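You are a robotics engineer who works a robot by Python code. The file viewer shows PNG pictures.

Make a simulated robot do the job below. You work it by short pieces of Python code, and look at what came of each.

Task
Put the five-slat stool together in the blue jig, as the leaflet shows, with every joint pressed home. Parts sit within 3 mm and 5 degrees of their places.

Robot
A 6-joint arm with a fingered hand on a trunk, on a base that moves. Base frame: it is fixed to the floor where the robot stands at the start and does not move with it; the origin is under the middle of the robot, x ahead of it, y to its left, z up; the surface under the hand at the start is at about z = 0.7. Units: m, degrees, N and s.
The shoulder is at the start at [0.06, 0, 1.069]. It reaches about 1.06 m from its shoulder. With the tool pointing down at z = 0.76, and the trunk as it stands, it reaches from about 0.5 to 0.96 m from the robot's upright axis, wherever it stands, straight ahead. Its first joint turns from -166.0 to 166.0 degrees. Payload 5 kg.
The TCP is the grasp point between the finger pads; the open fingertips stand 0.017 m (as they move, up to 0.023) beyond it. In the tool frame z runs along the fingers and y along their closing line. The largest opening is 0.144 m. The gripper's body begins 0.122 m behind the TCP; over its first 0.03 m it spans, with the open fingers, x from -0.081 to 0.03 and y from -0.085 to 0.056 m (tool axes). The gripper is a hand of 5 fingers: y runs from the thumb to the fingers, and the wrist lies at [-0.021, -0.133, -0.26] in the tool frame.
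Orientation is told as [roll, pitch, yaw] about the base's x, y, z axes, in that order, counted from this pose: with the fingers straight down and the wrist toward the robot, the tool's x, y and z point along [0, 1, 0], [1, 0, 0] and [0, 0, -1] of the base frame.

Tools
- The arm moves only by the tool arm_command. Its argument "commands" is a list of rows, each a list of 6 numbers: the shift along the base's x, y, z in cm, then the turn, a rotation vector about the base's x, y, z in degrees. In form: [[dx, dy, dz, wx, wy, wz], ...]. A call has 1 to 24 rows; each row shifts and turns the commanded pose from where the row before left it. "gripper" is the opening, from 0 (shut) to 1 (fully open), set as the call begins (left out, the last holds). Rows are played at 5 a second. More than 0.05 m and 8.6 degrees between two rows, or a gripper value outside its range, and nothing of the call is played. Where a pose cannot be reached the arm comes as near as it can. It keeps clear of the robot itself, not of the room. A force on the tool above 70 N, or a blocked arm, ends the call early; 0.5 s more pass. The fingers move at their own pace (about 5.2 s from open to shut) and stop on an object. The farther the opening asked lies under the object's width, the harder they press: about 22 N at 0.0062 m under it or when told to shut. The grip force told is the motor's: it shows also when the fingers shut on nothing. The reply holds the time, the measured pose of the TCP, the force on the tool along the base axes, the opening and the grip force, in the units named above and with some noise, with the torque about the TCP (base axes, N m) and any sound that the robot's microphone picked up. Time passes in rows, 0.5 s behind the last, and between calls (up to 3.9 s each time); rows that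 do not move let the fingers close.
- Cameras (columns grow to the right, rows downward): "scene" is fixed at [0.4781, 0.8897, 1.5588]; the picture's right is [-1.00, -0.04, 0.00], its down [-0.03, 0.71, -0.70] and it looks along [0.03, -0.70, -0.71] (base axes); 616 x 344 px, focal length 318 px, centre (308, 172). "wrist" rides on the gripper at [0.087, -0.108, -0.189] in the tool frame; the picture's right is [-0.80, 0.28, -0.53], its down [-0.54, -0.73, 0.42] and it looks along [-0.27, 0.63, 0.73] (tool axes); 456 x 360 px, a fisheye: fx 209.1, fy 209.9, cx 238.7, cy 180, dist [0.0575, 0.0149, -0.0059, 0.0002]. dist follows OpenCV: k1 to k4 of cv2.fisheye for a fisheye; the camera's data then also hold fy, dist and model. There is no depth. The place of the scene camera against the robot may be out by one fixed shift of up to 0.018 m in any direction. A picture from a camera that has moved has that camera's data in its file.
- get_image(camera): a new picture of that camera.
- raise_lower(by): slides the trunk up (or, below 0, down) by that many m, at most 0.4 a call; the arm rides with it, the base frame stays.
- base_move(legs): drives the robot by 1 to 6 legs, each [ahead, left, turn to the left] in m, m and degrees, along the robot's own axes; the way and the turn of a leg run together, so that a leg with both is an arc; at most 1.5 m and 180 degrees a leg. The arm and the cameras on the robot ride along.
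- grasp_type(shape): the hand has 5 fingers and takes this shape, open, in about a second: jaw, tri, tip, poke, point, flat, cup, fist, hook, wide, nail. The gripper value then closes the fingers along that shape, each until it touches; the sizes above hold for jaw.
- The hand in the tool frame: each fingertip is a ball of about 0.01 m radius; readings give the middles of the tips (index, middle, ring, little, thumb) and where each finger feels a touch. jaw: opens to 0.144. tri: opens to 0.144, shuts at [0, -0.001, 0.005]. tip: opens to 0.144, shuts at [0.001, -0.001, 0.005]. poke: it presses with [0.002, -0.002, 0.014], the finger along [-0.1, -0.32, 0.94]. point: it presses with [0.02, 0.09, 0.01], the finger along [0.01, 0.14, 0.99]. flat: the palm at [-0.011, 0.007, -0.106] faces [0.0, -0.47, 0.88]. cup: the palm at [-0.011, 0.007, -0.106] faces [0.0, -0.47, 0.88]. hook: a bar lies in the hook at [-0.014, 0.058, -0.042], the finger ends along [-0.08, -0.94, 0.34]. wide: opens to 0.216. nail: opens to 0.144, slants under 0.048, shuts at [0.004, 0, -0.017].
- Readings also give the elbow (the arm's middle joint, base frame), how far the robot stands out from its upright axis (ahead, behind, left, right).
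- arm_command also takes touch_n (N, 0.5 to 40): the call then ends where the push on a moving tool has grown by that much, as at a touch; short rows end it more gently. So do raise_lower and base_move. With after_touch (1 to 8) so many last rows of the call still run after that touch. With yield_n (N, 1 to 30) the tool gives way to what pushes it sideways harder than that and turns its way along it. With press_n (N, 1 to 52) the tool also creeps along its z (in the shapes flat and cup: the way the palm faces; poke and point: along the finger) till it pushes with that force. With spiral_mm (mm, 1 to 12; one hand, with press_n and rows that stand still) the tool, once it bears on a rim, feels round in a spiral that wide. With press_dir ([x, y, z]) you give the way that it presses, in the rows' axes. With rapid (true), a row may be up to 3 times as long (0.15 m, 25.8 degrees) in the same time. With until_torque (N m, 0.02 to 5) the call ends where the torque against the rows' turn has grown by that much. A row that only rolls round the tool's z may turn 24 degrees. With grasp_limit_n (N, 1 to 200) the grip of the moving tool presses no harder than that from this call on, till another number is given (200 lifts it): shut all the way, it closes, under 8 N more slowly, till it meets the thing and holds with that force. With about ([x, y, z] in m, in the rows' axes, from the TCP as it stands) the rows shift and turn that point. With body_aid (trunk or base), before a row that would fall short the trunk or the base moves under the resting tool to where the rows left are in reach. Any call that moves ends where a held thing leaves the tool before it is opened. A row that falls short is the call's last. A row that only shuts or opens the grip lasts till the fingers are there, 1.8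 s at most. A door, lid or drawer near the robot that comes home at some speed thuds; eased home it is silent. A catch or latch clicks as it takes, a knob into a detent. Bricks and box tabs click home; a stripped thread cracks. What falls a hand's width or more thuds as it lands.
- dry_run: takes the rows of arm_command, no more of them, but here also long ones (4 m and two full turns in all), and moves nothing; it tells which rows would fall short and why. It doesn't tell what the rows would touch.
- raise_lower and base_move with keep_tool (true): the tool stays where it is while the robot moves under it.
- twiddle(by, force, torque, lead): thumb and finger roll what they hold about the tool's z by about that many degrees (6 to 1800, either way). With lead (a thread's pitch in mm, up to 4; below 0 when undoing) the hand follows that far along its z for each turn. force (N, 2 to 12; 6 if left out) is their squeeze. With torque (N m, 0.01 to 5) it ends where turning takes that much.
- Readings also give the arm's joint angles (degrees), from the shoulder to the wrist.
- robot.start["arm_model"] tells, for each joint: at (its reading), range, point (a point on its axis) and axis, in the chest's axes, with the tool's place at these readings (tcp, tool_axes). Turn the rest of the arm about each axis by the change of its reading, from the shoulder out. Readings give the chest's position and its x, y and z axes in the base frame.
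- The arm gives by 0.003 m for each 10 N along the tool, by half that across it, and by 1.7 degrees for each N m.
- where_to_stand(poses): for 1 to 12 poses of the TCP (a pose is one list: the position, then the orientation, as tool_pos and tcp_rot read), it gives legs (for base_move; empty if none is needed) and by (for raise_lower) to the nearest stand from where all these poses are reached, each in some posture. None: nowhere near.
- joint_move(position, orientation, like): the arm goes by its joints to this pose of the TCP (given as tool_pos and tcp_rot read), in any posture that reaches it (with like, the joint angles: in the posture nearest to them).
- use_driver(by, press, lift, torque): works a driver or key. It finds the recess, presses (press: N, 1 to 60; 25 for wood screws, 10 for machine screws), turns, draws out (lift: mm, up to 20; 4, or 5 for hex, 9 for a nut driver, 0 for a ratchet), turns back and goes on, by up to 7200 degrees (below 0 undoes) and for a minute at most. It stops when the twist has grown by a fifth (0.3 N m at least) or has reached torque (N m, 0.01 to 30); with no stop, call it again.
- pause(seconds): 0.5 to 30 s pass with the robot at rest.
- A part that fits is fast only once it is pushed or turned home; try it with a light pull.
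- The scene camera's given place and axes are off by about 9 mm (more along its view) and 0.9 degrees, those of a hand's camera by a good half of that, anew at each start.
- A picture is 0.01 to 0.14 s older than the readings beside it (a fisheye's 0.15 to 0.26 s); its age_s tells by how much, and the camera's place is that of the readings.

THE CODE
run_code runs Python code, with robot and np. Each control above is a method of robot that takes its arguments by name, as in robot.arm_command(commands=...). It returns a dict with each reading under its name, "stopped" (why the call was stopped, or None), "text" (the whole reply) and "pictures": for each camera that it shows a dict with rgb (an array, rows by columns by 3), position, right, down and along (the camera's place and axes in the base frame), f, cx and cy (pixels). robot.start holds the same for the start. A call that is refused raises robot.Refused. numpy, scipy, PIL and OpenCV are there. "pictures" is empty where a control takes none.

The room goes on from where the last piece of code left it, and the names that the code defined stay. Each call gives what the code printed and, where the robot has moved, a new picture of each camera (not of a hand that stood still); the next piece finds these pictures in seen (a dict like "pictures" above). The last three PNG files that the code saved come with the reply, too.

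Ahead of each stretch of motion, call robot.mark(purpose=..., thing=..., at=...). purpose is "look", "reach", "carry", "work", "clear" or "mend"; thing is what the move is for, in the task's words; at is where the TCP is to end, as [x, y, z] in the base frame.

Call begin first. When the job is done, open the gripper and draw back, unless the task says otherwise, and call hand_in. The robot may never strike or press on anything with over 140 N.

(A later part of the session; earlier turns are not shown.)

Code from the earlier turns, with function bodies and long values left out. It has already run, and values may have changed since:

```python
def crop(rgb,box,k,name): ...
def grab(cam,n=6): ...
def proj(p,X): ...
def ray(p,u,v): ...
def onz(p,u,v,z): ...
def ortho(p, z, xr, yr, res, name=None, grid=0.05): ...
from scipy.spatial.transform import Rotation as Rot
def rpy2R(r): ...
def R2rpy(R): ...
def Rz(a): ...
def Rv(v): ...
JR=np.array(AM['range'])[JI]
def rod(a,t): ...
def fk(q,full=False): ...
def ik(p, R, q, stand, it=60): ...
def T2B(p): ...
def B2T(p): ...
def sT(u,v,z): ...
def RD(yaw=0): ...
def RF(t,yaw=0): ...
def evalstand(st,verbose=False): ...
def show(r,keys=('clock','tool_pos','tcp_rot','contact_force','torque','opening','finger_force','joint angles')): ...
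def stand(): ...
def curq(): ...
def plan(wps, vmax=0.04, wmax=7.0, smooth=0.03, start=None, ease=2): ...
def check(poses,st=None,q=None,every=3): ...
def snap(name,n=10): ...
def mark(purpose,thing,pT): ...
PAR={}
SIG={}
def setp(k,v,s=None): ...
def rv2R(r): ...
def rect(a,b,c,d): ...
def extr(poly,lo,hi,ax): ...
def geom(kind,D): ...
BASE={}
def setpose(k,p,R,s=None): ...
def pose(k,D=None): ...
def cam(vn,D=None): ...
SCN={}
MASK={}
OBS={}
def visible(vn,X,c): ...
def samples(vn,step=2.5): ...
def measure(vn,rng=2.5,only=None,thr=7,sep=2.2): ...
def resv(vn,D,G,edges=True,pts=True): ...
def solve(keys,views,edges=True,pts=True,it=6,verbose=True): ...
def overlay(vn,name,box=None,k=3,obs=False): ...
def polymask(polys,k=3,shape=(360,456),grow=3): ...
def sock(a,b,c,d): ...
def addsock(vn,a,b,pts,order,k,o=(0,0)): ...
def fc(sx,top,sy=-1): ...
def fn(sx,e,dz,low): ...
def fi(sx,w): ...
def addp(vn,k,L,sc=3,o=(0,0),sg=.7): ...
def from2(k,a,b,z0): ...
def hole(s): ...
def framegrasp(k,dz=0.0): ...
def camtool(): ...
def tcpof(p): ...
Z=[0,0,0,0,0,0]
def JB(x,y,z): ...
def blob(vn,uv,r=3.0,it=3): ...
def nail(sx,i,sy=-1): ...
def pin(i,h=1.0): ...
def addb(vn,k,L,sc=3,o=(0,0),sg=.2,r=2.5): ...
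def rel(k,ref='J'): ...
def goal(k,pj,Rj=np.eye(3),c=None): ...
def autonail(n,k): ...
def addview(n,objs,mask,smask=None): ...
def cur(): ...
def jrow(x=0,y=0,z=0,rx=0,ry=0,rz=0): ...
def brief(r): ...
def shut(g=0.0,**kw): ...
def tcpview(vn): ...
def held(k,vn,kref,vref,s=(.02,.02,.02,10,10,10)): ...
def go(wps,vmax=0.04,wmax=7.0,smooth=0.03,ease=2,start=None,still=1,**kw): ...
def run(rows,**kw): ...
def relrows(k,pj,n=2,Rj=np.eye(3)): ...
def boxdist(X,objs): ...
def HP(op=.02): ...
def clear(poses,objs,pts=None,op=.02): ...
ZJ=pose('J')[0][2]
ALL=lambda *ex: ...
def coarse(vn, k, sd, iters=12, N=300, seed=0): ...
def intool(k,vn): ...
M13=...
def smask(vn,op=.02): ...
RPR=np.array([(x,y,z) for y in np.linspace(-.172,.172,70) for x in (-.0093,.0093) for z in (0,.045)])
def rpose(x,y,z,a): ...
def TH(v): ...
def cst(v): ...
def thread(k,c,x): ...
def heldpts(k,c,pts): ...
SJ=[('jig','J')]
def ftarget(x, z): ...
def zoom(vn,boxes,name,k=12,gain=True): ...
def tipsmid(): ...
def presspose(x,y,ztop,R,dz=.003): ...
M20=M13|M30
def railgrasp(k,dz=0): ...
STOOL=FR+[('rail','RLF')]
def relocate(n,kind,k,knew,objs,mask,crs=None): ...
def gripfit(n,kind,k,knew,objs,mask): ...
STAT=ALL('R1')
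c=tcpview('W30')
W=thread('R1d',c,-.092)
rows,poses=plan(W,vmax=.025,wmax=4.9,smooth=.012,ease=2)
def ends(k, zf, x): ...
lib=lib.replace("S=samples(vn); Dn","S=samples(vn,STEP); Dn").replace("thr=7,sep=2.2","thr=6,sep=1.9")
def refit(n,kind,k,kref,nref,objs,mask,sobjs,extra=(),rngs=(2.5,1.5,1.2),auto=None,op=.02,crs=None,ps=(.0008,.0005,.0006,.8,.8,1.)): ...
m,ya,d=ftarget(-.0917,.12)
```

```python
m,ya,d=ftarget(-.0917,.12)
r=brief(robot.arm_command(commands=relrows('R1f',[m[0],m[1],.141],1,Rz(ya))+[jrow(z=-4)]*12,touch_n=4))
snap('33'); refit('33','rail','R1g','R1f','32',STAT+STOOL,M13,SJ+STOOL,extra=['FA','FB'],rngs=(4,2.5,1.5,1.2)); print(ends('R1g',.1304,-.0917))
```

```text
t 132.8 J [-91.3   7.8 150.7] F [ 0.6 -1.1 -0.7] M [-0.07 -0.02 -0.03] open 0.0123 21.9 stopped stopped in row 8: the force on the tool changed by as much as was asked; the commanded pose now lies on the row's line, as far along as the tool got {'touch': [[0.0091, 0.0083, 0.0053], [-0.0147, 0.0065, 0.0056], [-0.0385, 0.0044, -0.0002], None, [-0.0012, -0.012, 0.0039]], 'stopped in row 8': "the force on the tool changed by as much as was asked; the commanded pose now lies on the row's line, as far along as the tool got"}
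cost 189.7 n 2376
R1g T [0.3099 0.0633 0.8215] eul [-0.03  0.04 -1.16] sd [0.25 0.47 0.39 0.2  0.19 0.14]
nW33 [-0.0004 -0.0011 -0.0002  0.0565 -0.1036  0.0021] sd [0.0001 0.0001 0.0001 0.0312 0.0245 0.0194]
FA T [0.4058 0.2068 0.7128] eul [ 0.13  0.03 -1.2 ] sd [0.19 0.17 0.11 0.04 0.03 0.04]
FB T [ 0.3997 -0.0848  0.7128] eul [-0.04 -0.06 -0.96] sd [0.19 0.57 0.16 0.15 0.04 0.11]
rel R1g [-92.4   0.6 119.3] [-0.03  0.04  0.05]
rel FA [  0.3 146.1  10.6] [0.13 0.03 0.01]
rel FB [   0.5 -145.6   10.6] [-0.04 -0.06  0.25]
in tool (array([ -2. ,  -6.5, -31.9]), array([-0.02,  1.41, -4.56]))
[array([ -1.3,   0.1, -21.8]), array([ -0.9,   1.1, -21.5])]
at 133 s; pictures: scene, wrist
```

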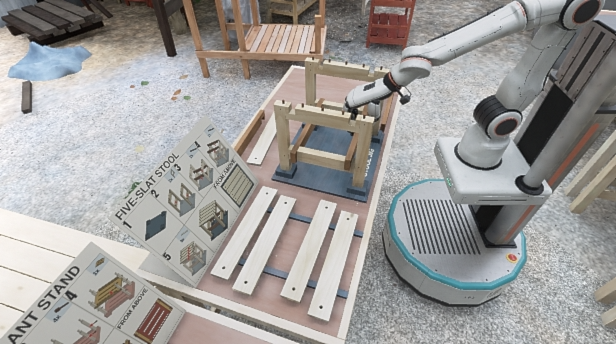

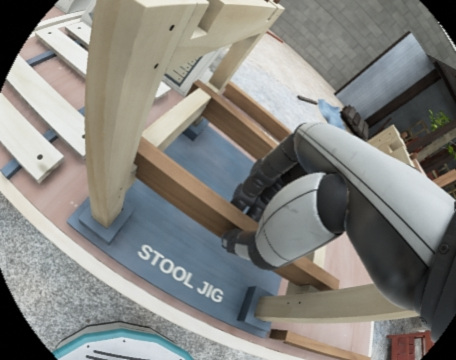

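```python
r=brief(robot.arm_command(commands=[jrow(1.1,-.5,.4)]+[jrow(z=-1.5)]*2+[jrow(z=-4)]*6,touch_n=5))
snap('34'); refit('34','rail','R1h','R1g','33',STAT+STOOL,M13,SJ+STOOL,extra=['FA','FB'],rngs=(4,2.5,1.5,1.2)); print(ends('R1h',.1304,-.0917))
```

```text
t 135.4 J [-88.8   7.2 128.8] F [-0.9 -2.2 -0.1] M [ 0.    0.02 -0.01] open 0.0122 22.0 stopped stopped in row 9: the force on the tool changed by as much as was asked; the commanded pose now lies on the row's line, as far along as the tool got {'touch': [[0.0093, 0.007, 0.0057], [-0.0164, 0.0055, 0.0053], [-0.0369, 0.0037, 0.0009], None, [-0.0004, -0.0129, 0.0043]], 'stopped in row 9': "the force on the tool changed by as much as was asked; the commanded pose now lies on the row's line, as far along as the tool got"}
cost 197.6 n 2340
R1h T [0.3114 0.0632 0.7991] eul [ 0.02 -1.04 -1.1 ] sd [0.24 0.34 0.38 0.19 0.2  0.13]
nW34 [-0.0003 -0.0005  0.0008  0.0719 -0.106  -0.0949] sd [0.0001 0.0001 0.0001 0.033  0.0267 0.0205]
FA T [0.4057 0.2068 0.7129] eul [ 0.09  0.04 -1.24] sd [0.2  0.16 0.12 0.05 0.04 0.04]
FB T [ 0.3997 -0.0847  0.7128] eul [-0.05 -0.07 -0.98] sd [0.18 0.55 0.16 0.14 0.04 0.09]
rel R1h [-91.    0.5  96.8] [ 0.02 -1.05  0.11]
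rel FA [  0.3 146.1  10.7] [ 0.09  0.04 -0.03]
rel FB [   0.5 -145.5   10.6] [-0.05 -0.07  0.23]
in tool (array([ -1.9,  -6.4, -31.7]), array([-0.09,  0.31, -4.48]))
[array([  0.1,  -0.1, -44.3]), array([  0.7,   0.9, -44.1])]
at 135 s; pictures: scene, wrist
```

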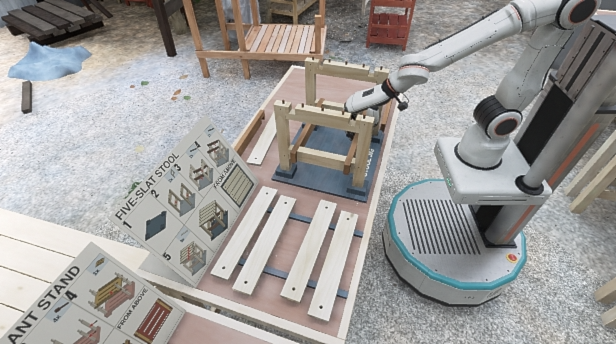

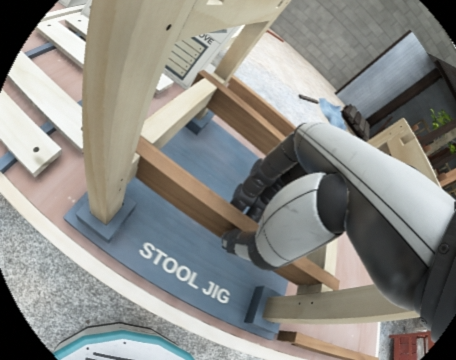

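```python
mark('work','second low rail',B2T(cur()[0]))
r=brief(robot.arm_command(commands=[jrow(z=-2)]*4+[Z,Z]))
mark('clear','second low rail',B2T(JB(-.09,0,ZJ+.38)))
r=brief(robot.arm_command(commands=[jrow(z=3)]*2+[Z,Z],gripper=0.23))
p,R=pose('R1h'); setpose('RLN',p,pose('J')[1],[.001,.001,.001,.3,1,.3]); STOOL=STOOL+[('rail','RLN')]
p0,Rc=cur(); pg,Rg=railgrasp('R2')
W=[(p0+[0,0,.05],Rc),(JB(-.095,-.0,ZJ+.30),Rc),(JB(-.10,-.05,ZJ+.38),Rc),(JB(-.13,-.23,ZJ+.38),Rg),(pg+[0,0,.19],Rg),(pg+[0,0,.045],Rg)]
rows,poses=plan(W,ease=1,vmax=.042); print(len(rows)); check(poses); cl=clear(poses,STOOL+STAT,op=.033)[0]; print(cl)
assert cl[2:].min()>15
mark('reach','first top rail',B2T(pg))
r=run(rows+[Z,Z])
STAT=ALL('R2'); relocate('35','rail','R2','R2b',STAT+STOOL,M20); overlay('W35','a.png')
```

```text
t 136.8 J [-88.6   6.6 127.4] F [-2.3 -4.  12.9] M [-0.05  0.13 -0.03] open 0.0123 22.4 stopped None {'touch': [[0.0095, 0.0072, 0.0046], [-0.0148, 0.005, 0.005], [-0.0376, 0.0034, -0.0006], None, [-0.0012, -0.0128, 0.0043]]}
t 138.1 J [-89.3   7.5 124.8] F [0.1 0.3 0.3] M [ 0.03  0.02 -0.03] open 0.0323 0.0 stopped None {}
21
0 [0.313 0.07  0.847] [ -6. -15. 132. -34.  34.  29.] 0.0 0.059 3
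3 [0.309 0.065 0.968] [ -6. -20. 119. -30.  54.  12.] 0.0 0.084 7
6 [0.301 0.014 1.073] [  2. -23. 106. -27.  70.  -7.] 0.0 0.095 7
9 [ 0.28  -0.101  1.082] [ 25. -26. 106. -12.  74. -35.] 0.0 0.095 10
12 [ 0.259 -0.203  1.041] [ 46. -24. 111.   1.  74. -59.] 0.0 0.101 6
15 [ 0.241 -0.285  0.952] [ 60. -19. 120.  13.  67. -78.] 0.0 0.105 6
18 [ 0.235 -0.309  0.84 ] [ 63. -13. 130.  27.  53. -90.] 0.0 0.094 6
20 [ 0.235 -0.309  0.78 ] [ 63.  -7. 134.  37.  45. -98.] 0.0 0.084 4
[  5.  31.  56.  64.  57.  55.  59.  45.  44.  45.  58.  76.  89. 113. 139. 159. 158. 119.  79.  40.  22.]
t 140.8 J [-121.8 -182.6  381.4] F [-0.6  0.2 -0.1] M [-0.01  0.05 -0.  ] open 0.0334 0.0 stopped None {'out of reach, approached as far as the arm can': "row 11 (row 11: the arm would meet the robot's body; short by 0.023 m and 0.0 degrees)"}
cost 154.6 n 1474
R2b T [ 0.2365 -0.3155  0.7017] eul [-0.   -0.02 -2.84] sd [0.49 1.01 0.97 0.1  0.1  0.23]
nW35 [ 0.0007 -0.0015  0.002   0.2897 -0.3145  0.0374] sd [0.0002 0.0002 0.0003 0.0347 0.0267 0.027 ]
moved [ 1.4 -1.6 -0. ]
at 141 s; pictures: scene, wrist, a.png
```

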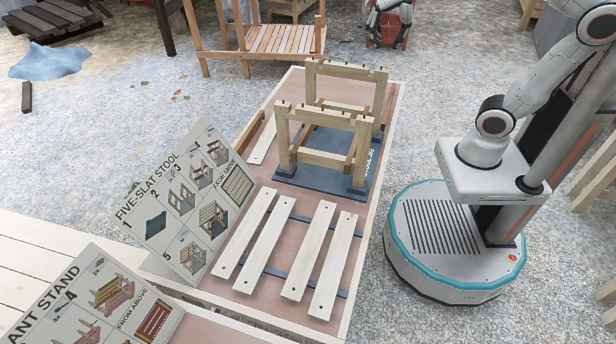

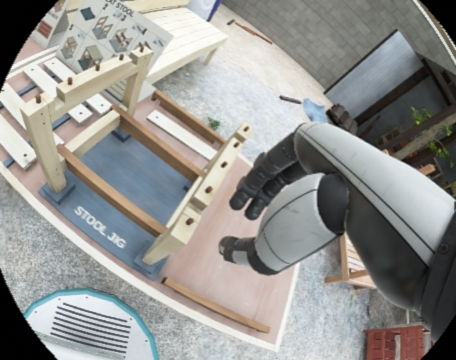

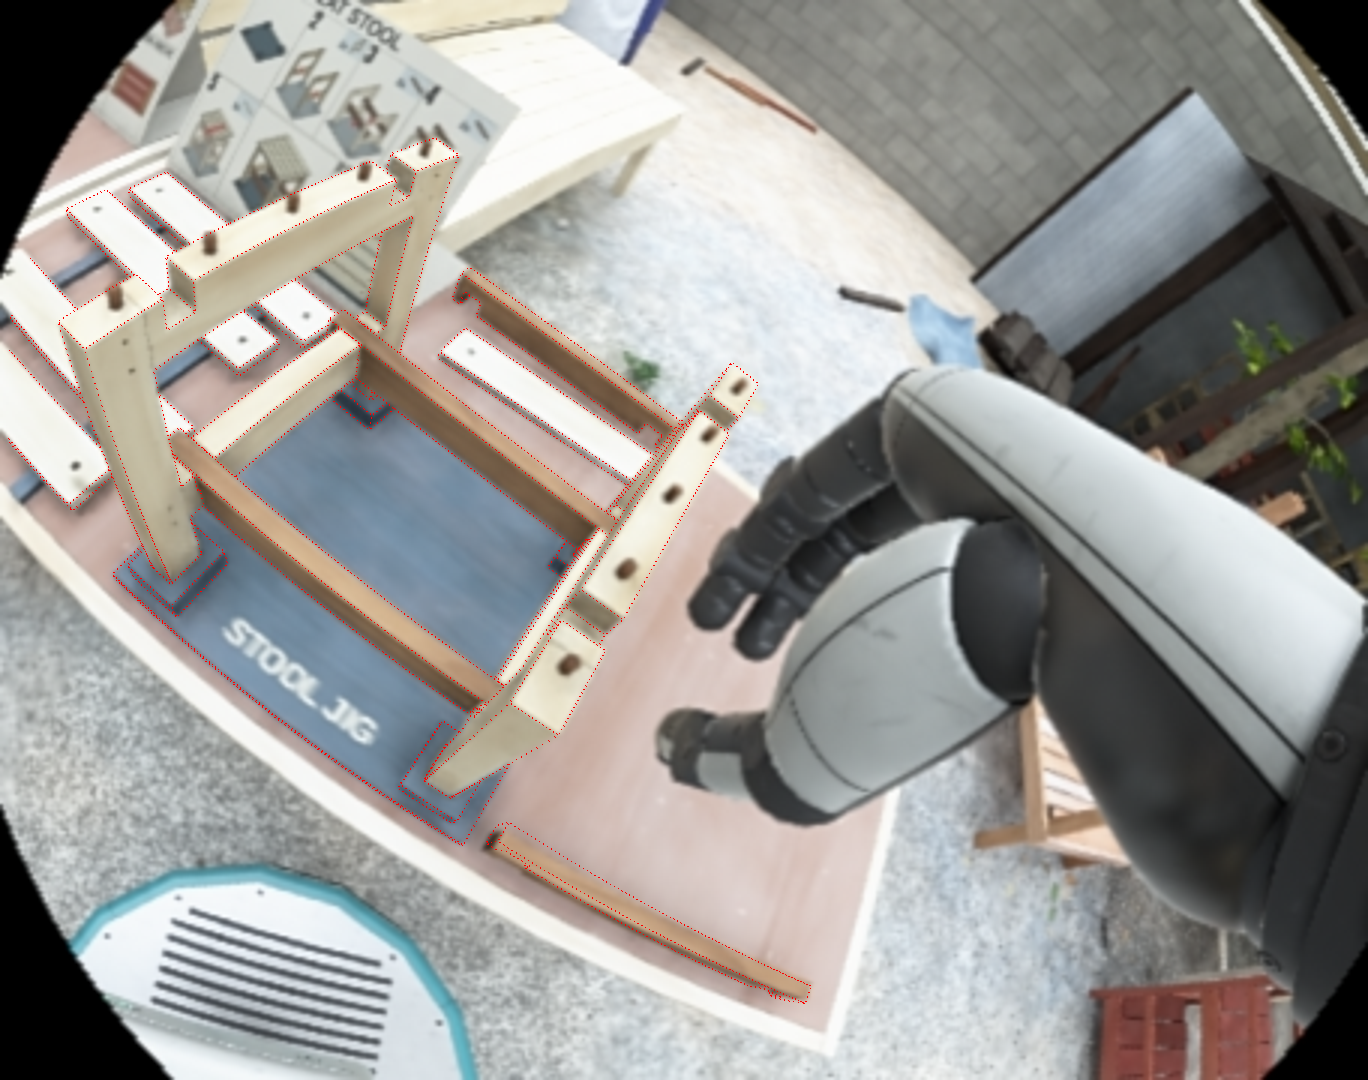

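```python
p,R=pose('R2'); setpose('R2b',p,R,[.02,.02,.001,.1,.1,5]); coarse('W35','R2b',[.008,.004,.0002,.05,.05,2])
for rg in (2,1.2): measure('W35',rg); solve(['R2b','nW35'],['W35'],verbose=rg<2)
overlay('W35','a.png',(130,240,300,360),8)
def dry(rows,show=True):
    rr=rows
    if len(rr)>24:
        rr=[]
        k=int(np.ceil(len(rows)/24))
        for i in range(0,len(rows),k):
            ch=np.array(rows[i:i+k]); R=np.eye(3)
            for c_ in ch: R=Rv(c_[3:])@R
            rr.append(list(map(float,np.r_[ch[:,:3].sum(0),Rot.from_matrix(R).as_rotvec(degrees=True)])))
    t=robot.dry_run(commands=rr)['text']; ok=t.startswith('every row')
    if not ok and show: print(t)
    return ok
pg,Rg=railgrasp('R2b')
W=[(T2B([.30,-.22,1.04]),Rg),(T2B([.285,-.30,.93]),Rg),(pg+[0,0,.09],Rg),(pg+[0,0,.045],Rg)]
rows,poses=plan(W+[(pg,Rg)],ease=1,vmax=.042); check(poses,every=1); print(clear(poses,STOOL+STAT,op=.033)[0]); print(dry(rows))
```

```text
coarse R2b [-22.5  -2.4  -0.1   0.1   0.   -0.8] 0.63
cost 142.0 n 1414
R2b T [ 0.2134 -0.3161  0.7017] eul [ 0.07  0.01 -2.22] sd [ 6.3  18.99  1.    0.1   0.1   0.18]
nW35 [ 0.0007 -0.0015  0.002   0.2883 -0.3157  0.0374] sd [0.0002 0.0002 0.0003 0.0349 0.0268 0.0271]
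0 [ 0.28  -0.137  1.076] [ 32. -25. 107.  -8.  74. -42.] 0.0 0.097 3
1 [ 0.288 -0.172  1.061] [ 38. -22. 107.  -4.  73. -48.] 0.0 0.101 6
2 [ 0.296 -0.206  1.045] [ 43. -19. 106.  -0.  71. -53.] 0.0 0.105 5
3 [ 0.297 -0.234  1.021] [ 47. -17. 108.   3.  69. -58.] 0.0 0.106 5
4 [ 0.293 -0.257  0.989] [ 50. -16. 112.   8.  66. -63.] 0.0 0.105 5
5 [ 0.289 -0.279  0.958] [ 53. -14. 114.  12.  62. -68.] 0.0 0.104 5
6 [ 0.28  -0.297  0.927] [ 57. -13. 118.  16.  60. -74.] 0.0 0.102 5
7 [ 0.261 -0.304  0.895] [ 59. -14. 123.  20.  57. -79.] 0.0 0.098 5
8 [ 0.239 -0.307  0.863] [ 62. -14. 128.  24.  54. -85.] 0.0 0.095 6
9 [ 0.22 -0.31  0.83] [ 65. -14. 133.  28.  52. -91.] 0.0 0.092 6
10 [ 0.214 -0.311  0.793] [ 66. -11. 136.  34.  47. -97.] 0.0 0.087 6
11 [ 0.214 -0.311  0.754] [  66.   -7.  138.   42.   42. -104.] 0.0 0.08 8
12 [ 0.214 -0.311  0.735] [  66.   -5.  139.   47.   40. -108.] 0.0 0.076 5
[ 54.  68.  93. 117. 138. 155. 150. 148. 154. 166. 171. 168. 165.]
would fall short: row 1, 2, 3, 4, 5, 6, 7, 8, 9, 10, 11, 12, 13 (row 1: the arm would meet the robot's body; short by 0.018 m and 0.0 degrees; another posture of the arm reaches the last pose; with body_aid the robot looks for a place from which the rows are in reach)
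fingertips at the last pose, as now bent (base frame): [[0.147, -0.355, 0.728], [0.142, -0.377, 0.728], [0.137, -0.401, 0.733], [0.135, -0.423, 0.751], [0.093, -0.35, 0.729]]
False
at 141 s; pictures: scene, wrist, a.png
```

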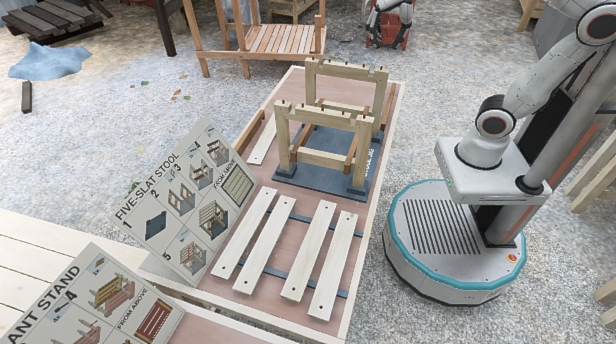

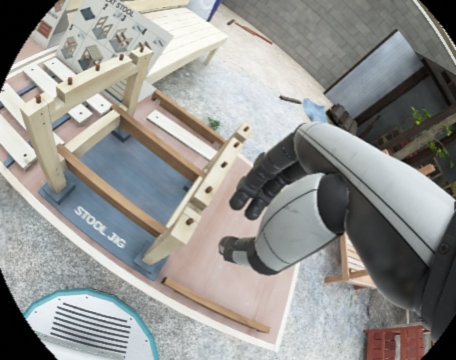

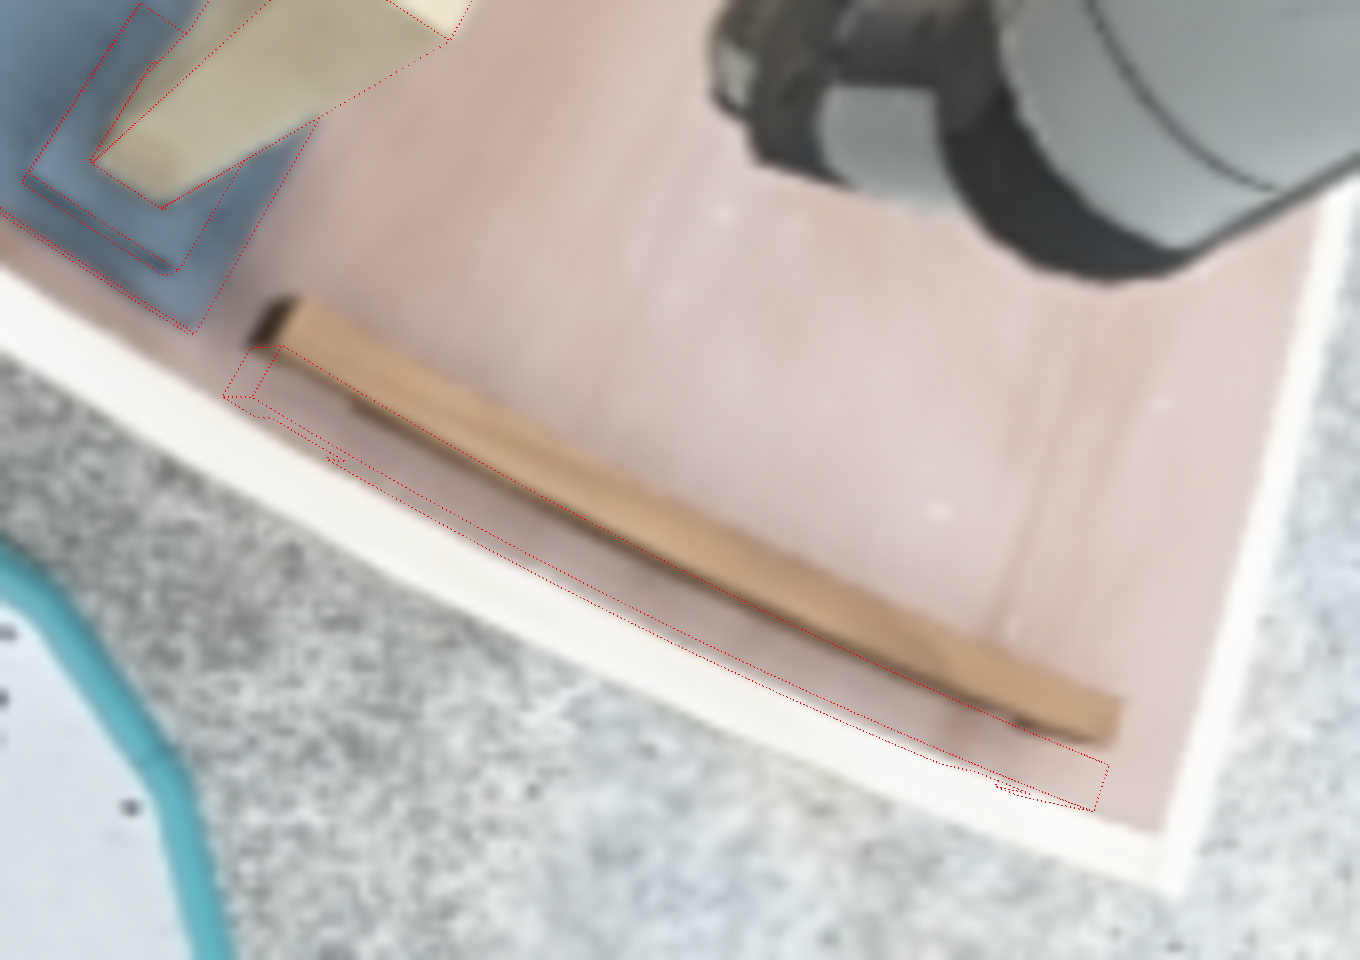

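```python
p,R=pose('R2'); setpose('R2b',p,R,[.02,.02,.001,.1,.1,5])
for rg in (1.5,1.2): measure('W35',rg); solve(['R2b','nW35'],['W35'],verbose=rg<1.5)
pg,Rg=railgrasp('R2b')
for u1,u2,u3 in [(.32,.31,.28),(.33,.33,.29),(.35,.35,.30)]:
    W=[(T2B([u1,-.16,1.07]),Rg),(T2B([u2,-.26,1.0]),Rg),(T2B([u3,-.305,.90]),Rg),(pg+[0,0,.075],Rg),(pg+[0,0,.045],Rg)]
    rows,poses=plan(W+[(pg,Rg)],ease=1,vmax=.042); ok=dry(rows); print(u1,ok,clear(poses,STOOL+STAT,op=.033)[0])
    if ok: break
check(poses)
```

```text
cost 126.6 n 1496
R2b T [ 0.2342 -0.3146  0.7019] eul [-0.01  0.   -0.88] sd [0.39 0.89 0.97 0.1  0.1  0.13]
nW35 [ 0.0007 -0.0015  0.002   0.2923 -0.3194  0.0388] sd [0.0002 0.0002 0.0003 0.0347 0.0266 0.027 ]
0.32 True [ 51.  61.  78. 105. 134. 151. 147. 143. 143. 150. 158. 158. 158.]
0 [ 0.29  -0.132  1.079] [ 31. -23. 105.  -8.  74. -41.] 0.0 0.099 2
3 [ 0.314 -0.223  1.026] [ 44. -16. 106.   3.  69. -57.] 0.0 0.108 6
6 [ 0.291 -0.289  0.936] [ 55. -12. 116.  15.  61. -73.] 0.0 0.104 5
9 [ 0.245 -0.309  0.831] [ 62. -11. 130.  29.  50. -89.] 0.0 0.092 6
12 [ 0.234 -0.31   0.735] [  63.   -3.  137.   47.   39. -107.] 0.0 0.075 5
at 141 s; pictures: scene, wrist
```

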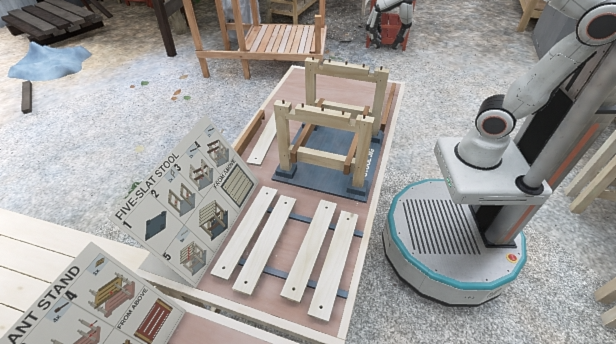

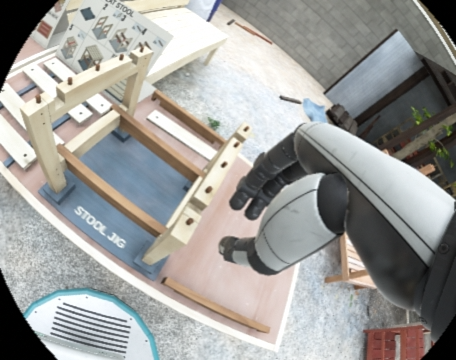

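```python
mark('reach','first top rail',B2T(pg))
r=go(W,ease=1,vmax=.042,still=3)
relocate('36','rail','R2b','R2c',STAT+STOOL,M20)
assert np.linalg.norm(pose('R2c')[0]-pose('R2b')[0])<.003 and sum(len(o['I']) for o in OBS['W36'] if o['k']=='R2c')>150
pg,Rg=railgrasp('R2c')
r=go([(pg,Rg)],vmax=.015,ease=1,start=tcpview('W36'),still=0)
r=shut()
gripfit('37','rail','R2c','R2d',STAT+STOOL,M13)
c=tcpview('W37'); m,ya,d=ftarget(-.0917,.29); top=goal('R2d',[m[0],m[1],.350],Rz(ya),c=c); hov=goal('R2d',[m[0],m[1],.320],Rz(ya),c=c)
W=[(c[0]+[0,0,.06],c[1]),(T2B([.30,-.315,.93]),c[1]),(T2B([.345,-.315,1.085]),top[1]),(T2B([.335,-.12,1.088]),top[1]),top,hov]
rows,poses=plan(W,ease=2,start=c,smooth=.02); print(len(rows),dry(rows)); check(poses); print(*clear(poses,STOOL+STAT,heldpts('R2d',c,RPR)),sep='\n')
```

```text
t 143.8 J [-158.6 -371.6   76.3] F [ 0.1 -0.1 -0.5] M [ 0.02 -0.02  0.01] open 0.0334 0.1 stopped None {}
cost 98.7 n 1078
R2c T [ 0.2346 -0.3148  0.7012] eul [ 0.02  0.02 -0.98] sd [0.28 0.34 0.49 0.1  0.09 0.07]
nW36 [ 0.0002 -0.0012 -0.0011  0.1384 -0.1034 -0.0928] sd [0.0002 0.0001 0.0003 0.0495 0.0338 0.035 ]
moved [ 0.3 -0.3 -0.8]
t 145.0 J [-159.5 -373.    33.2] F [-0.1 -0.3  0.3] M [0.01 0.   0.  ] open 0.0334 0.0 stopped None {}
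t 146.7 J [-159.4 -372.9   33.1] F [ 0.1 -0.2  0. ] M [ 0.07 -0.01  0.01] open 0.0132 21.8 stopped None {'touch': [[0.0087, 0.0107, 0.0062], [-0.0148, 0.007, 0.0049], [-0.0381, 0.0039, 0.0004], None, [-0.0005, -0.0099, 0.0044]]}
[[0.0087, 0.0175, 0.0065], [-0.0171, 0.0154, 0.0042], [-0.0391, 0.0114, 0.0012], [-0.0611, 0.0141, -0.0174], [0.0015, -0.0186, 0.0036]]
coarse R2d [ 0.3  0.2  0.4 -0.3  1.7 -3.1] 0.7
cost 94.3 n 1002
R2d T [ 0.2343 -0.3145  0.7016] eul [ 0.14  1.68 -3.74] sd [0.42 0.46 0.64 0.28 0.26 0.2 ]
nW37 [-0.0001  0.0008 -0.0004 -0.0042 -0.0825  0.0013] sd [0.0002 0.0002 0.0004 0.0678 0.0473 0.0352]
in tool (array([ -0.2,  -5.5, -33.2]), array([ 0.27,  1.57, -7.63]))
22 True
0 [ 0.234 -0.309  0.748] [  63.   -4.  136.   43.   41. -104.] 0.0 0.078 3
3 [ 0.259 -0.311  0.846] [ 61. -10. 126.  26.  52. -86.] 0.0 0.094 6
6 [ 0.307 -0.315  0.954] [ 56.  -8. 109.  14.  64. -75.] 0.0 0.112 6
9 [ 0.34  -0.315  1.068] [ 54.  -3.  89.   5.  79. -72.] 0.0 0.111 7
12 [ 0.34  -0.215  1.087] [ 42. -11.  94.  -0.  76. -58.] 0.0 0.115 6
15 [ 0.332 -0.097  1.088] [ 24. -18. 100. -10.  71. -36.] 0.0 0.103 8
18 [0.316 0.02  1.086] [  3. -20. 102. -25.  70. -12.] 0.0 0.099 8
21 [0.31  0.068 1.055] [ -5. -19. 106. -30.  67.  -0.] 0.0 0.098 2
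[158. 158. 153. 145. 145. 154. 172. 195. 197. 202. 187. 151. 117.  85.  58.  46.  46.  50.  73.  97.  96.  89.]
[17. 33. 48. 42. 40. 53. 53. 53. 52. 57. 47. 26. 27. 27. 28. 28. 27. 27. 28. 29. 19.  9.]
at 147 s; pictures: scene, wrist
```

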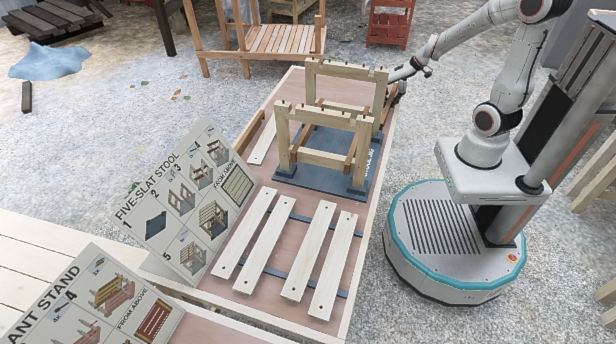

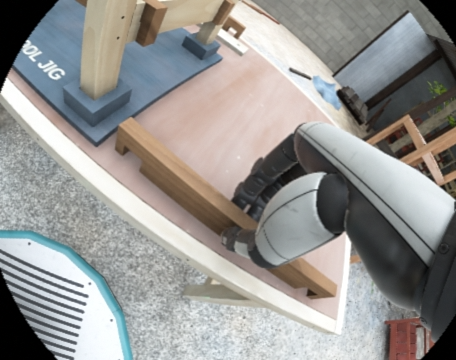

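```python
mark('carry','first top rail',B2T(hov[0]-[0,0,.054]))
r=run(rows); r=brief(robot.pause(seconds=.5))
snap('38'); refit('38','rail','R2e','R2d','37',STAT+STOOL,M13,SJ+STOOL,extra=['FA','FB'],rngs=(4,2.5,1.5,1.2)); print(ends('R2e',.3001,-.0916))
overlay('W38','a.png');overlay('S38','b.png',(320,30,420,150),10)
```

```text
t 151.6 J [-92.1   6.7 351.7] F [ 0.4  0.8 -0.7] M [ 0.02 -0.04 -0.01] open 0.0129 22.3 stopped None {'touch': [[0.0082, 0.0111, 0.0051], [-0.0141, 0.007, 0.0043], [-0.0375, 0.0046, -0.0006], None, [-0.0007, -0.0102, 0.0044]]}
t 152.1 J [-92.2   6.6 352.1] F [-0.2  0.1 -1.3] M [ 0.02  0.06 -0.03] open 0.0129 22.4 stopped None {'touch': [[0.0099, 0.011, 0.0066], [-0.0131, 0.0065, 0.0052], [-0.0381, 0.004, -0.0005], None, [0.0001, -0.0103, 0.0044]]}
cost 148.1 n 2052
R2e T [0.3117 0.0623 1.0216] eul [-0.72 -0.48 -2.26] sd [0.23 0.33 0.38 0.16 0.18 0.11]
nW38 [ 0.0001 -0.0013  0.0016  0.0402  0.039  -0.1237] sd [0.0002 0.0003 0.0003 0.0468 0.032  0.0262]
FA T [0.4055 0.2066 0.7128] eul [ 0.11  0.03 -1.16] sd [0.25 0.32 0.16 0.07 0.04 0.06]
FB T [ 0.3998 -0.0844  0.7128] eul [ 0.08  0.03 -1.17] sd [0.25 0.47 0.19 0.12 0.04 0.15]
rel R2e [-90.7  -0.4 319.4] [-0.72 -0.48 -1.05]
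rel FA [  0.  145.9  10.6] [0.11 0.03 0.05]
rel FB [   0.6 -145.2   10.6] [0.08 0.03 0.04]
in tool (array([ -0.2,  -6. , -33.2]), array([-0.32,  1.27, -8.27]))
[array([ 3.4, -0.3,  6.8]), array([-2.5, -0. , 10.5])]
at 152 s; pictures: scene, wrist, a.png, b.png
```

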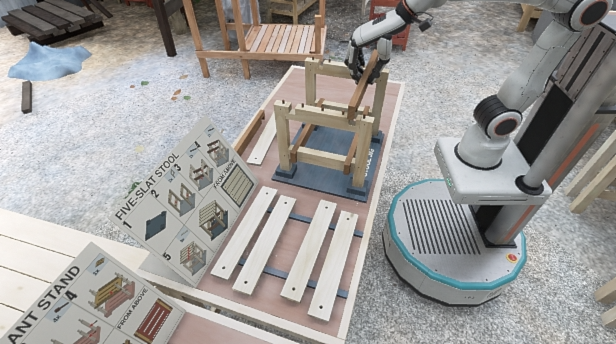

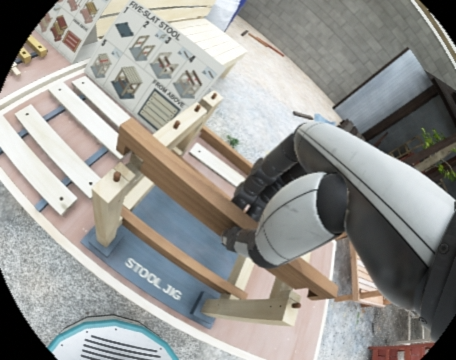

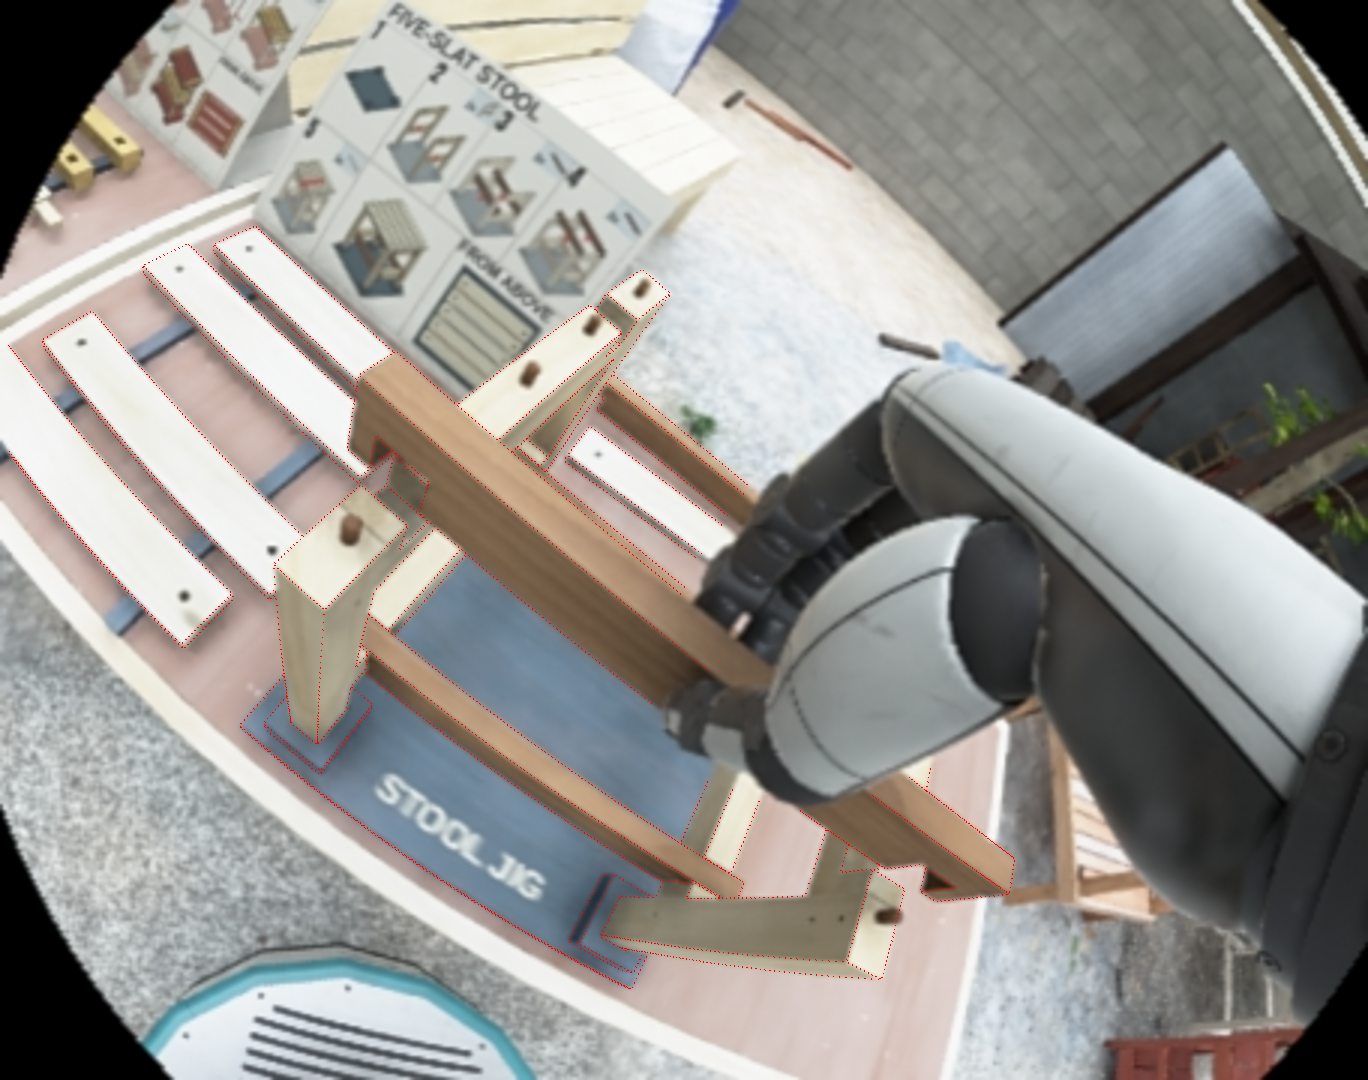

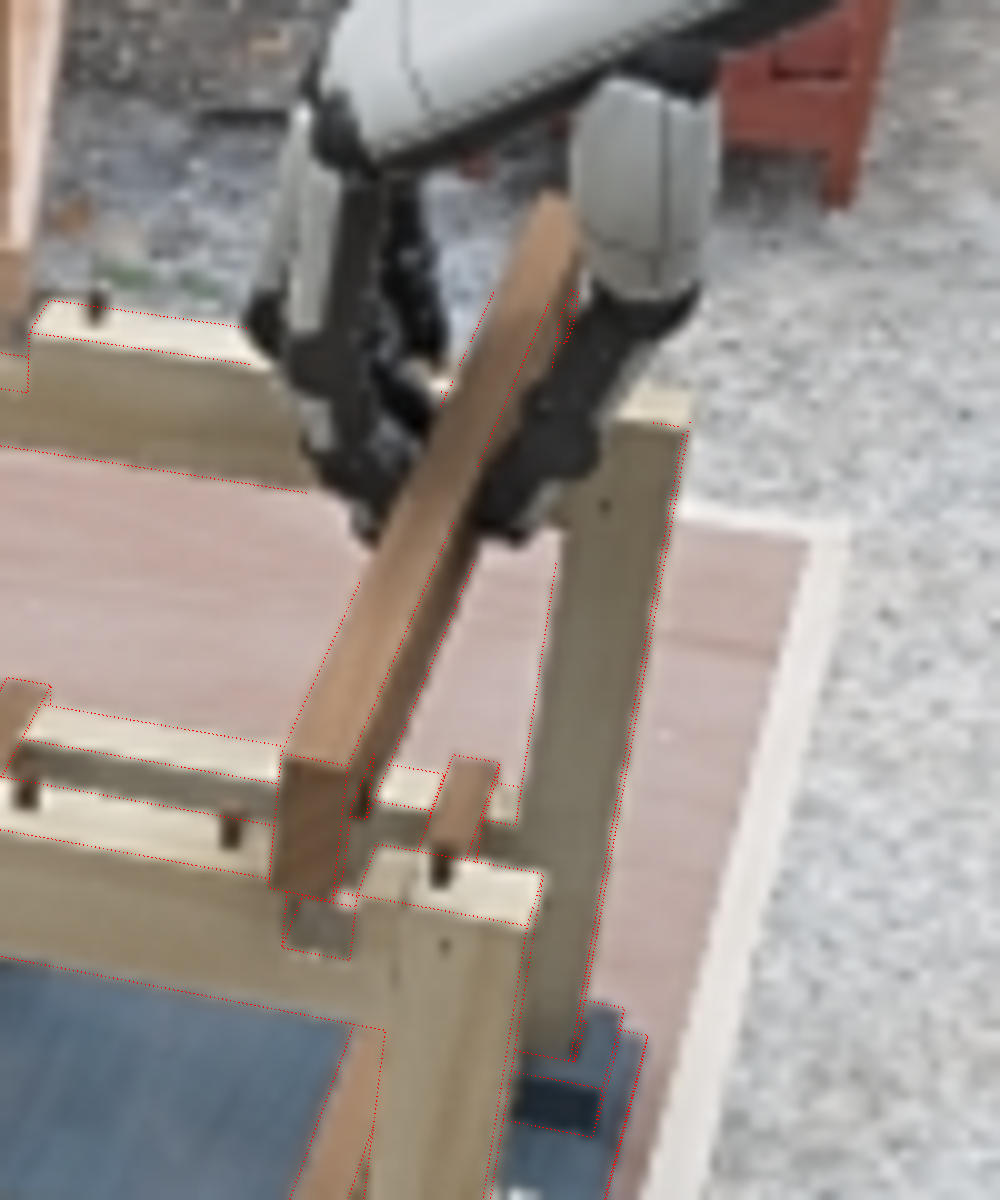

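```python
def midfit(n,k,kref,nref,x,zf=.3001,rngs=(4,2.5,1.5,1.2)):
    snap(n); refit(n,'rail',k,kref,nref,STAT+STOOL,M13,SJ+STOOL,extra=['FA','FB'],rngs=rngs); e=ends(k,zf,x); print('ends',e); return np.array(e)
m,ya,d=ftarget(-.0916,.29)
r=brief(robot.arm_command(commands=relrows('R2e',[m[0],m[1],.315],2,Rz(ya))+[jrow(z=-4.7)]*5+[Z,Z],touch_n=4))
e=midfit('39','R2f','R2e','38',-.0916)
if not r['stopped'] and np.abs(e[:,:2]).max()<2.5:
    m,ya,d=ftarget(-.0916,.29); z=rel('R2f')[0][2]
    r=brief(robot.arm_command(commands=relrows('R2f',[m[0],m[1],z-.001],1,Rz(ya))+[jrow(z=-2)]*2+[jrow(z=-4)]*6,touch_n=5))
    e=midfit('40','R2g','R2f','39',-.0916)
```

```text
t 154.0 J [-91.7   7.4 325.6] F [ 0.  -0.2 -1.6] M [ 0.02 -0.    0.03] open 0.0128 22.4 stopped None {'touch': [[0.009, 0.0116, 0.0059], [-0.0141, 0.0077, 0.0056], [-0.0385, 0.0034, -0.0001], None, [0.0007, -0.0105, 0.004]]}
cost 153.6 n 2098
R2f T [0.3116 0.0622 0.9959] eul [ 0.31 -0.24 -0.81] sd [0.23 0.34 0.37 0.17 0.18 0.12]
nW39 [ 0.0025 -0.0009  0.0016  0.0473 -0.0757 -0.1095] sd [0.0001 0.0003 0.0003 0.0457 0.0321 0.026 ]
FA T [0.4055 0.2065 0.7127] eul [ 0.1   0.04 -1.16] sd [0.25 0.31 0.16 0.07 0.04 0.05]
FB T [ 0.3998 -0.0844  0.7128] eul [ 0.07  0.03 -1.14] sd [0.25 0.45 0.19 0.11 0.04 0.15]
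rel R2f [-90.8  -0.5 293.7] [ 0.31 -0.24  0.4 ]
rel FA [  0.1 145.8  10.5] [0.1  0.04 0.06]
rel FB [   0.6 -145.1   10.6] [0.07 0.03 0.07]
in tool (array([ -0.2,  -6.3, -33.2]), array([-0.07,  1.17, -7.83]))
ends [array([ -0.5,  -0.4, -16.2]), array([  1.1,  -0.2, -17.8])]
t 156.6 J [-92.1   7.1 298.9] F [-1.8 -0.9 -0.5] M [-0.03 -0.02  0.01] open 0.0128 21.4 stopped stopped in row 9: the force on the tool changed by as much as was asked; the commanded pose now lies on the row's line, as far along as the tool got {'touch': [[0.0088, 0.0111, 0.0068], [-0.0137, 0.0081, 0.0047], [-0.0383, 0.0041, 0.0002], None, [0.0003, -0.0097, 0.0044]], 'stopped in row 9': "the force on the tool changed by as much as was asked; the commanded pose now lies on the row's line, as far along as the tool got"}
cost 148.8 n 2096
R2g T [0.3112 0.0624 0.9686] eul [ 0.09  0.03 -1.  ] sd [0.25 0.36 0.39 0.2  0.2  0.14]
nW40 [ 0.0005 -0.0013  0.0015 -0.0005  0.0403 -0.1059] sd [0.0001 0.0003 0.0003 0.0425 0.031  0.025 ]
FA T [0.4056 0.2067 0.7127] eul [ 0.14  0.06 -1.18] sd [0.24 0.3  0.15 0.07 0.04 0.05]
FB T [ 0.4    -0.0845  0.7128] eul [ 0.01  0.02 -1.1 ] sd [0.23 0.44 0.19 0.11 0.04 0.14]
rel R2g [-91.1  -0.3 266.4] [0.09 0.03 0.21]
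rel FA [  0.2 145.9  10.5] [0.14 0.05 0.03]
rel FB [   0.7 -145.3   10.5] [0.01 0.01 0.12]
in tool (array([ -0.2,  -6.4, -33.1]), array([-0.1 ,  0.92, -7.99]))
ends [array([ -0.5,  -0.2, -44.1]), array([  0.2,  -0.1, -44.5])]
at 157 s; pictures: scene, wrist
```

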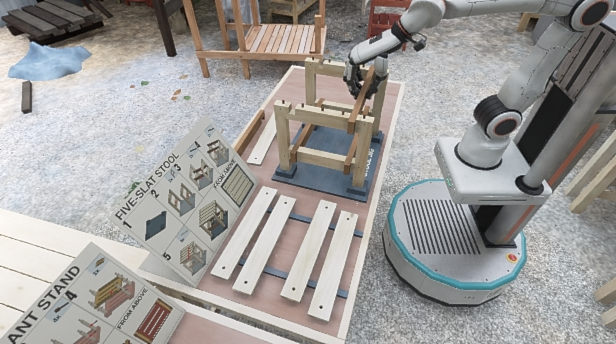

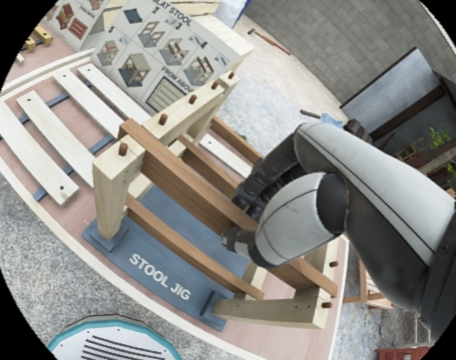

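```python
mark('work','first top rail',B2T(cur()[0]))
r=brief(robot.arm_command(commands=[jrow(-.15,0,-2)]*4+[Z,Z]))
mark('clear','first top rail',B2T(JB(-.09,0,ZJ+.38)))
r=brief(robot.arm_command(commands=[jrow(z=3.5)]*2+[Z,Z],gripper=0.23))
p,R=pose('R2g'); setpose('RTN',p,pose('J')[1],[.001,.001,.001,.3,1,.3]); STOOL=STOOL+[('rail','RTN')]
setpose('RTF',JB(.092,0,ZJ+.2664),pose('J')[1],[.001,.001,.001,.3,1,.3])
def armpts(q,st):
    a,b,ps,ax=fk(q,True); S=[]
    for i,j,r_ in ((1,2,.065),(2,3,.06),(3,4,.058)):
        for t in np.linspace(0,1,9): S.append(np.r_[ps[i]+(ps[j]-ps[i])*t,r_])
    S+=[np.r_[ps[4]+ax[4]*s_,.055] for s_ in (-.03,0,.03)]
    S=np.array(S); S[:,:3]=S[:,:3]@Rz(st[2]).T+[st[0],st[1],st[3]]; return S
def armclear(poses,objs,st=None,q=None):
    st=st or stand(); q=curq() if q is None else q; o=[]
    for p,R in poses:
        q,e,sv=ik(p,R,q,st); S=armpts(q,st); o.append((boxdist(S[:,:3],objs)-S[:,3]).min())
    return np.round(np.array(o)*1000)
S4_=STOOL+[('rail','RTF')]
P={'r3':((.756,.079,.734),RD(4),STOOL),'r3u':((.66,.07,1.0),RD(4),STOOL),'r3v':((.58,.07,1.08),RD(4),STOOL),'rt':((.494,.065,1.0),RD(5),STOOL),'hook':((.67,-.162,.73),RD(45),S4_),'drag':((.64,-.40,.73),RD(10),S4_),'pick':((.69,-.24,.718),RD(3),S4_),'up':((.62,-.15,1.0),RD(3),S4_),'pl':((.524,.06,1.06),RD(3),S4_),'pr1':((.50,.21,1.04),RD(0),S4_),'pr2':((.50,-.085,1.04),RD(0),S4_)}
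def ev2(st,verbose=False):
    out=[]
    for k,(p,R,ob) in P.items():
        q,e,sv=ik(T2B(p),R,[0,20,90,0,60,0],st); m=np.minimum(q-JR[:,0],JR[:,1]-q).min(); S=armpts(q,st); cl=(boxdist(S[:,:3],ob)-S[:,3]).min()*1000
        out.append(-100*e-10 if e>1e-3 else min(m,sv*400,cl/2))
        if verbose: print('  ',k,np.round(q),round(e,4),round(sv,3),round(m),round(cl))
    return np.array(out)
res=[]
for u in (-.14,-.1,-.06,-.02):
  for v in (-.25,-.2,-.15,-.1):
    for z in (.9,.95,1.0,1.05,1.1):
        b=T2B([u,v,0]); o=ev2([b[0],b[1],0,z]); res.append((round(float(o.min()),1),u,v,z,list(P)[o.argmin()]))
res.sort(reverse=True); print(res[:14]); _,u,v,z,_=res[0]; b=T2B([u,v,0]); ev2([b[0],b[1],0,z],True)
```

```text
t 157.9 J [-92.3   6.7 296.8] F [0.8 1.2 9.5] M [-0.03  0.   -0.05] open 0.0135 22.0 stopped None {'touch': [[0.0105, 0.0114, 0.0052], [-0.0148, 0.0068, 0.0042], [-0.0378, 0.0039, 0.0009], None, [0.0001, -0.0102, 0.0042]]}
t 159.3 J [-93.7   6.7 300.1] F [0.3 0.2 0.1] M [-0.03  0.   -0.02] open 0.0317 0.0 stopped None {}
[(21.6, -0.1, -0.1, 0.95, 'pick'), (21.2, -0.14, -0.1, 1.0, 'pick'), (19.3, -0.1, -0.15, 0.95, 'pick'), (18.7, -0.06, -0.1, 0.95, 'pick'), (17.7, -0.14, -0.1, 1.05, 'pick'), (17.5, -0.1, -0.1, 1.0, 'pick'), (16.9, -0.06, -0.1, 0.9, 'r3'), (16.8, -0.14, -0.15, 1.0, 'r3'), (16.5, -0.02, -0.1, 0.95, 'pick'), (15.9, -0.06, -0.15, 0.95, 'pick'), (15.3, -0.14, -0.15, 1.05, 'pick'), (14.9, -0.1, -0.15, 1.0, 'pick'), (14.8, -0.14, -0.1, 1.1, 'pick'), (14.7, -0.06, -0.1, 1.0, 'pick')]
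   r3 [  5.  50.  67. -18.  31.   7.] 0.0001 0.068 65 50
   r3u [  4.  23.  73. -22.  56.  -4.] 0.0 0.089 71 163
   r3v [  2.   9.  79. -25.  64.  -5.] 0.0 0.096 68 200
   rt [ -0.  -4. 106. -23.  49.   4.] 0.0 0.089 41 184
   hook [  32.   47.   73.   29.   58. -103.] 0.0 0.086 69 75
   drag [ 49.  47.  73.  29.  45. -83.] 0.0 0.077 71 116
   pick [ 33.  43.  82.  25.  26. -53.] 0.0 0.054 65 75
   up [ 26.  14.  84.  -3.  53. -32.] 0.0 0.1 63 184
   pl [  1.  -0.  93. -25.  59.  -0.] 0.0 0.105 54 219
   pr1 [-18.   7.  88. -42.  65.  25.] 0.0 0.102 59 201
   pr2 [ 19.  -7. 103. -12.  55. -18.] 0.0001 0.096 44 212
at 159 s; pictures: scene, wrist
```

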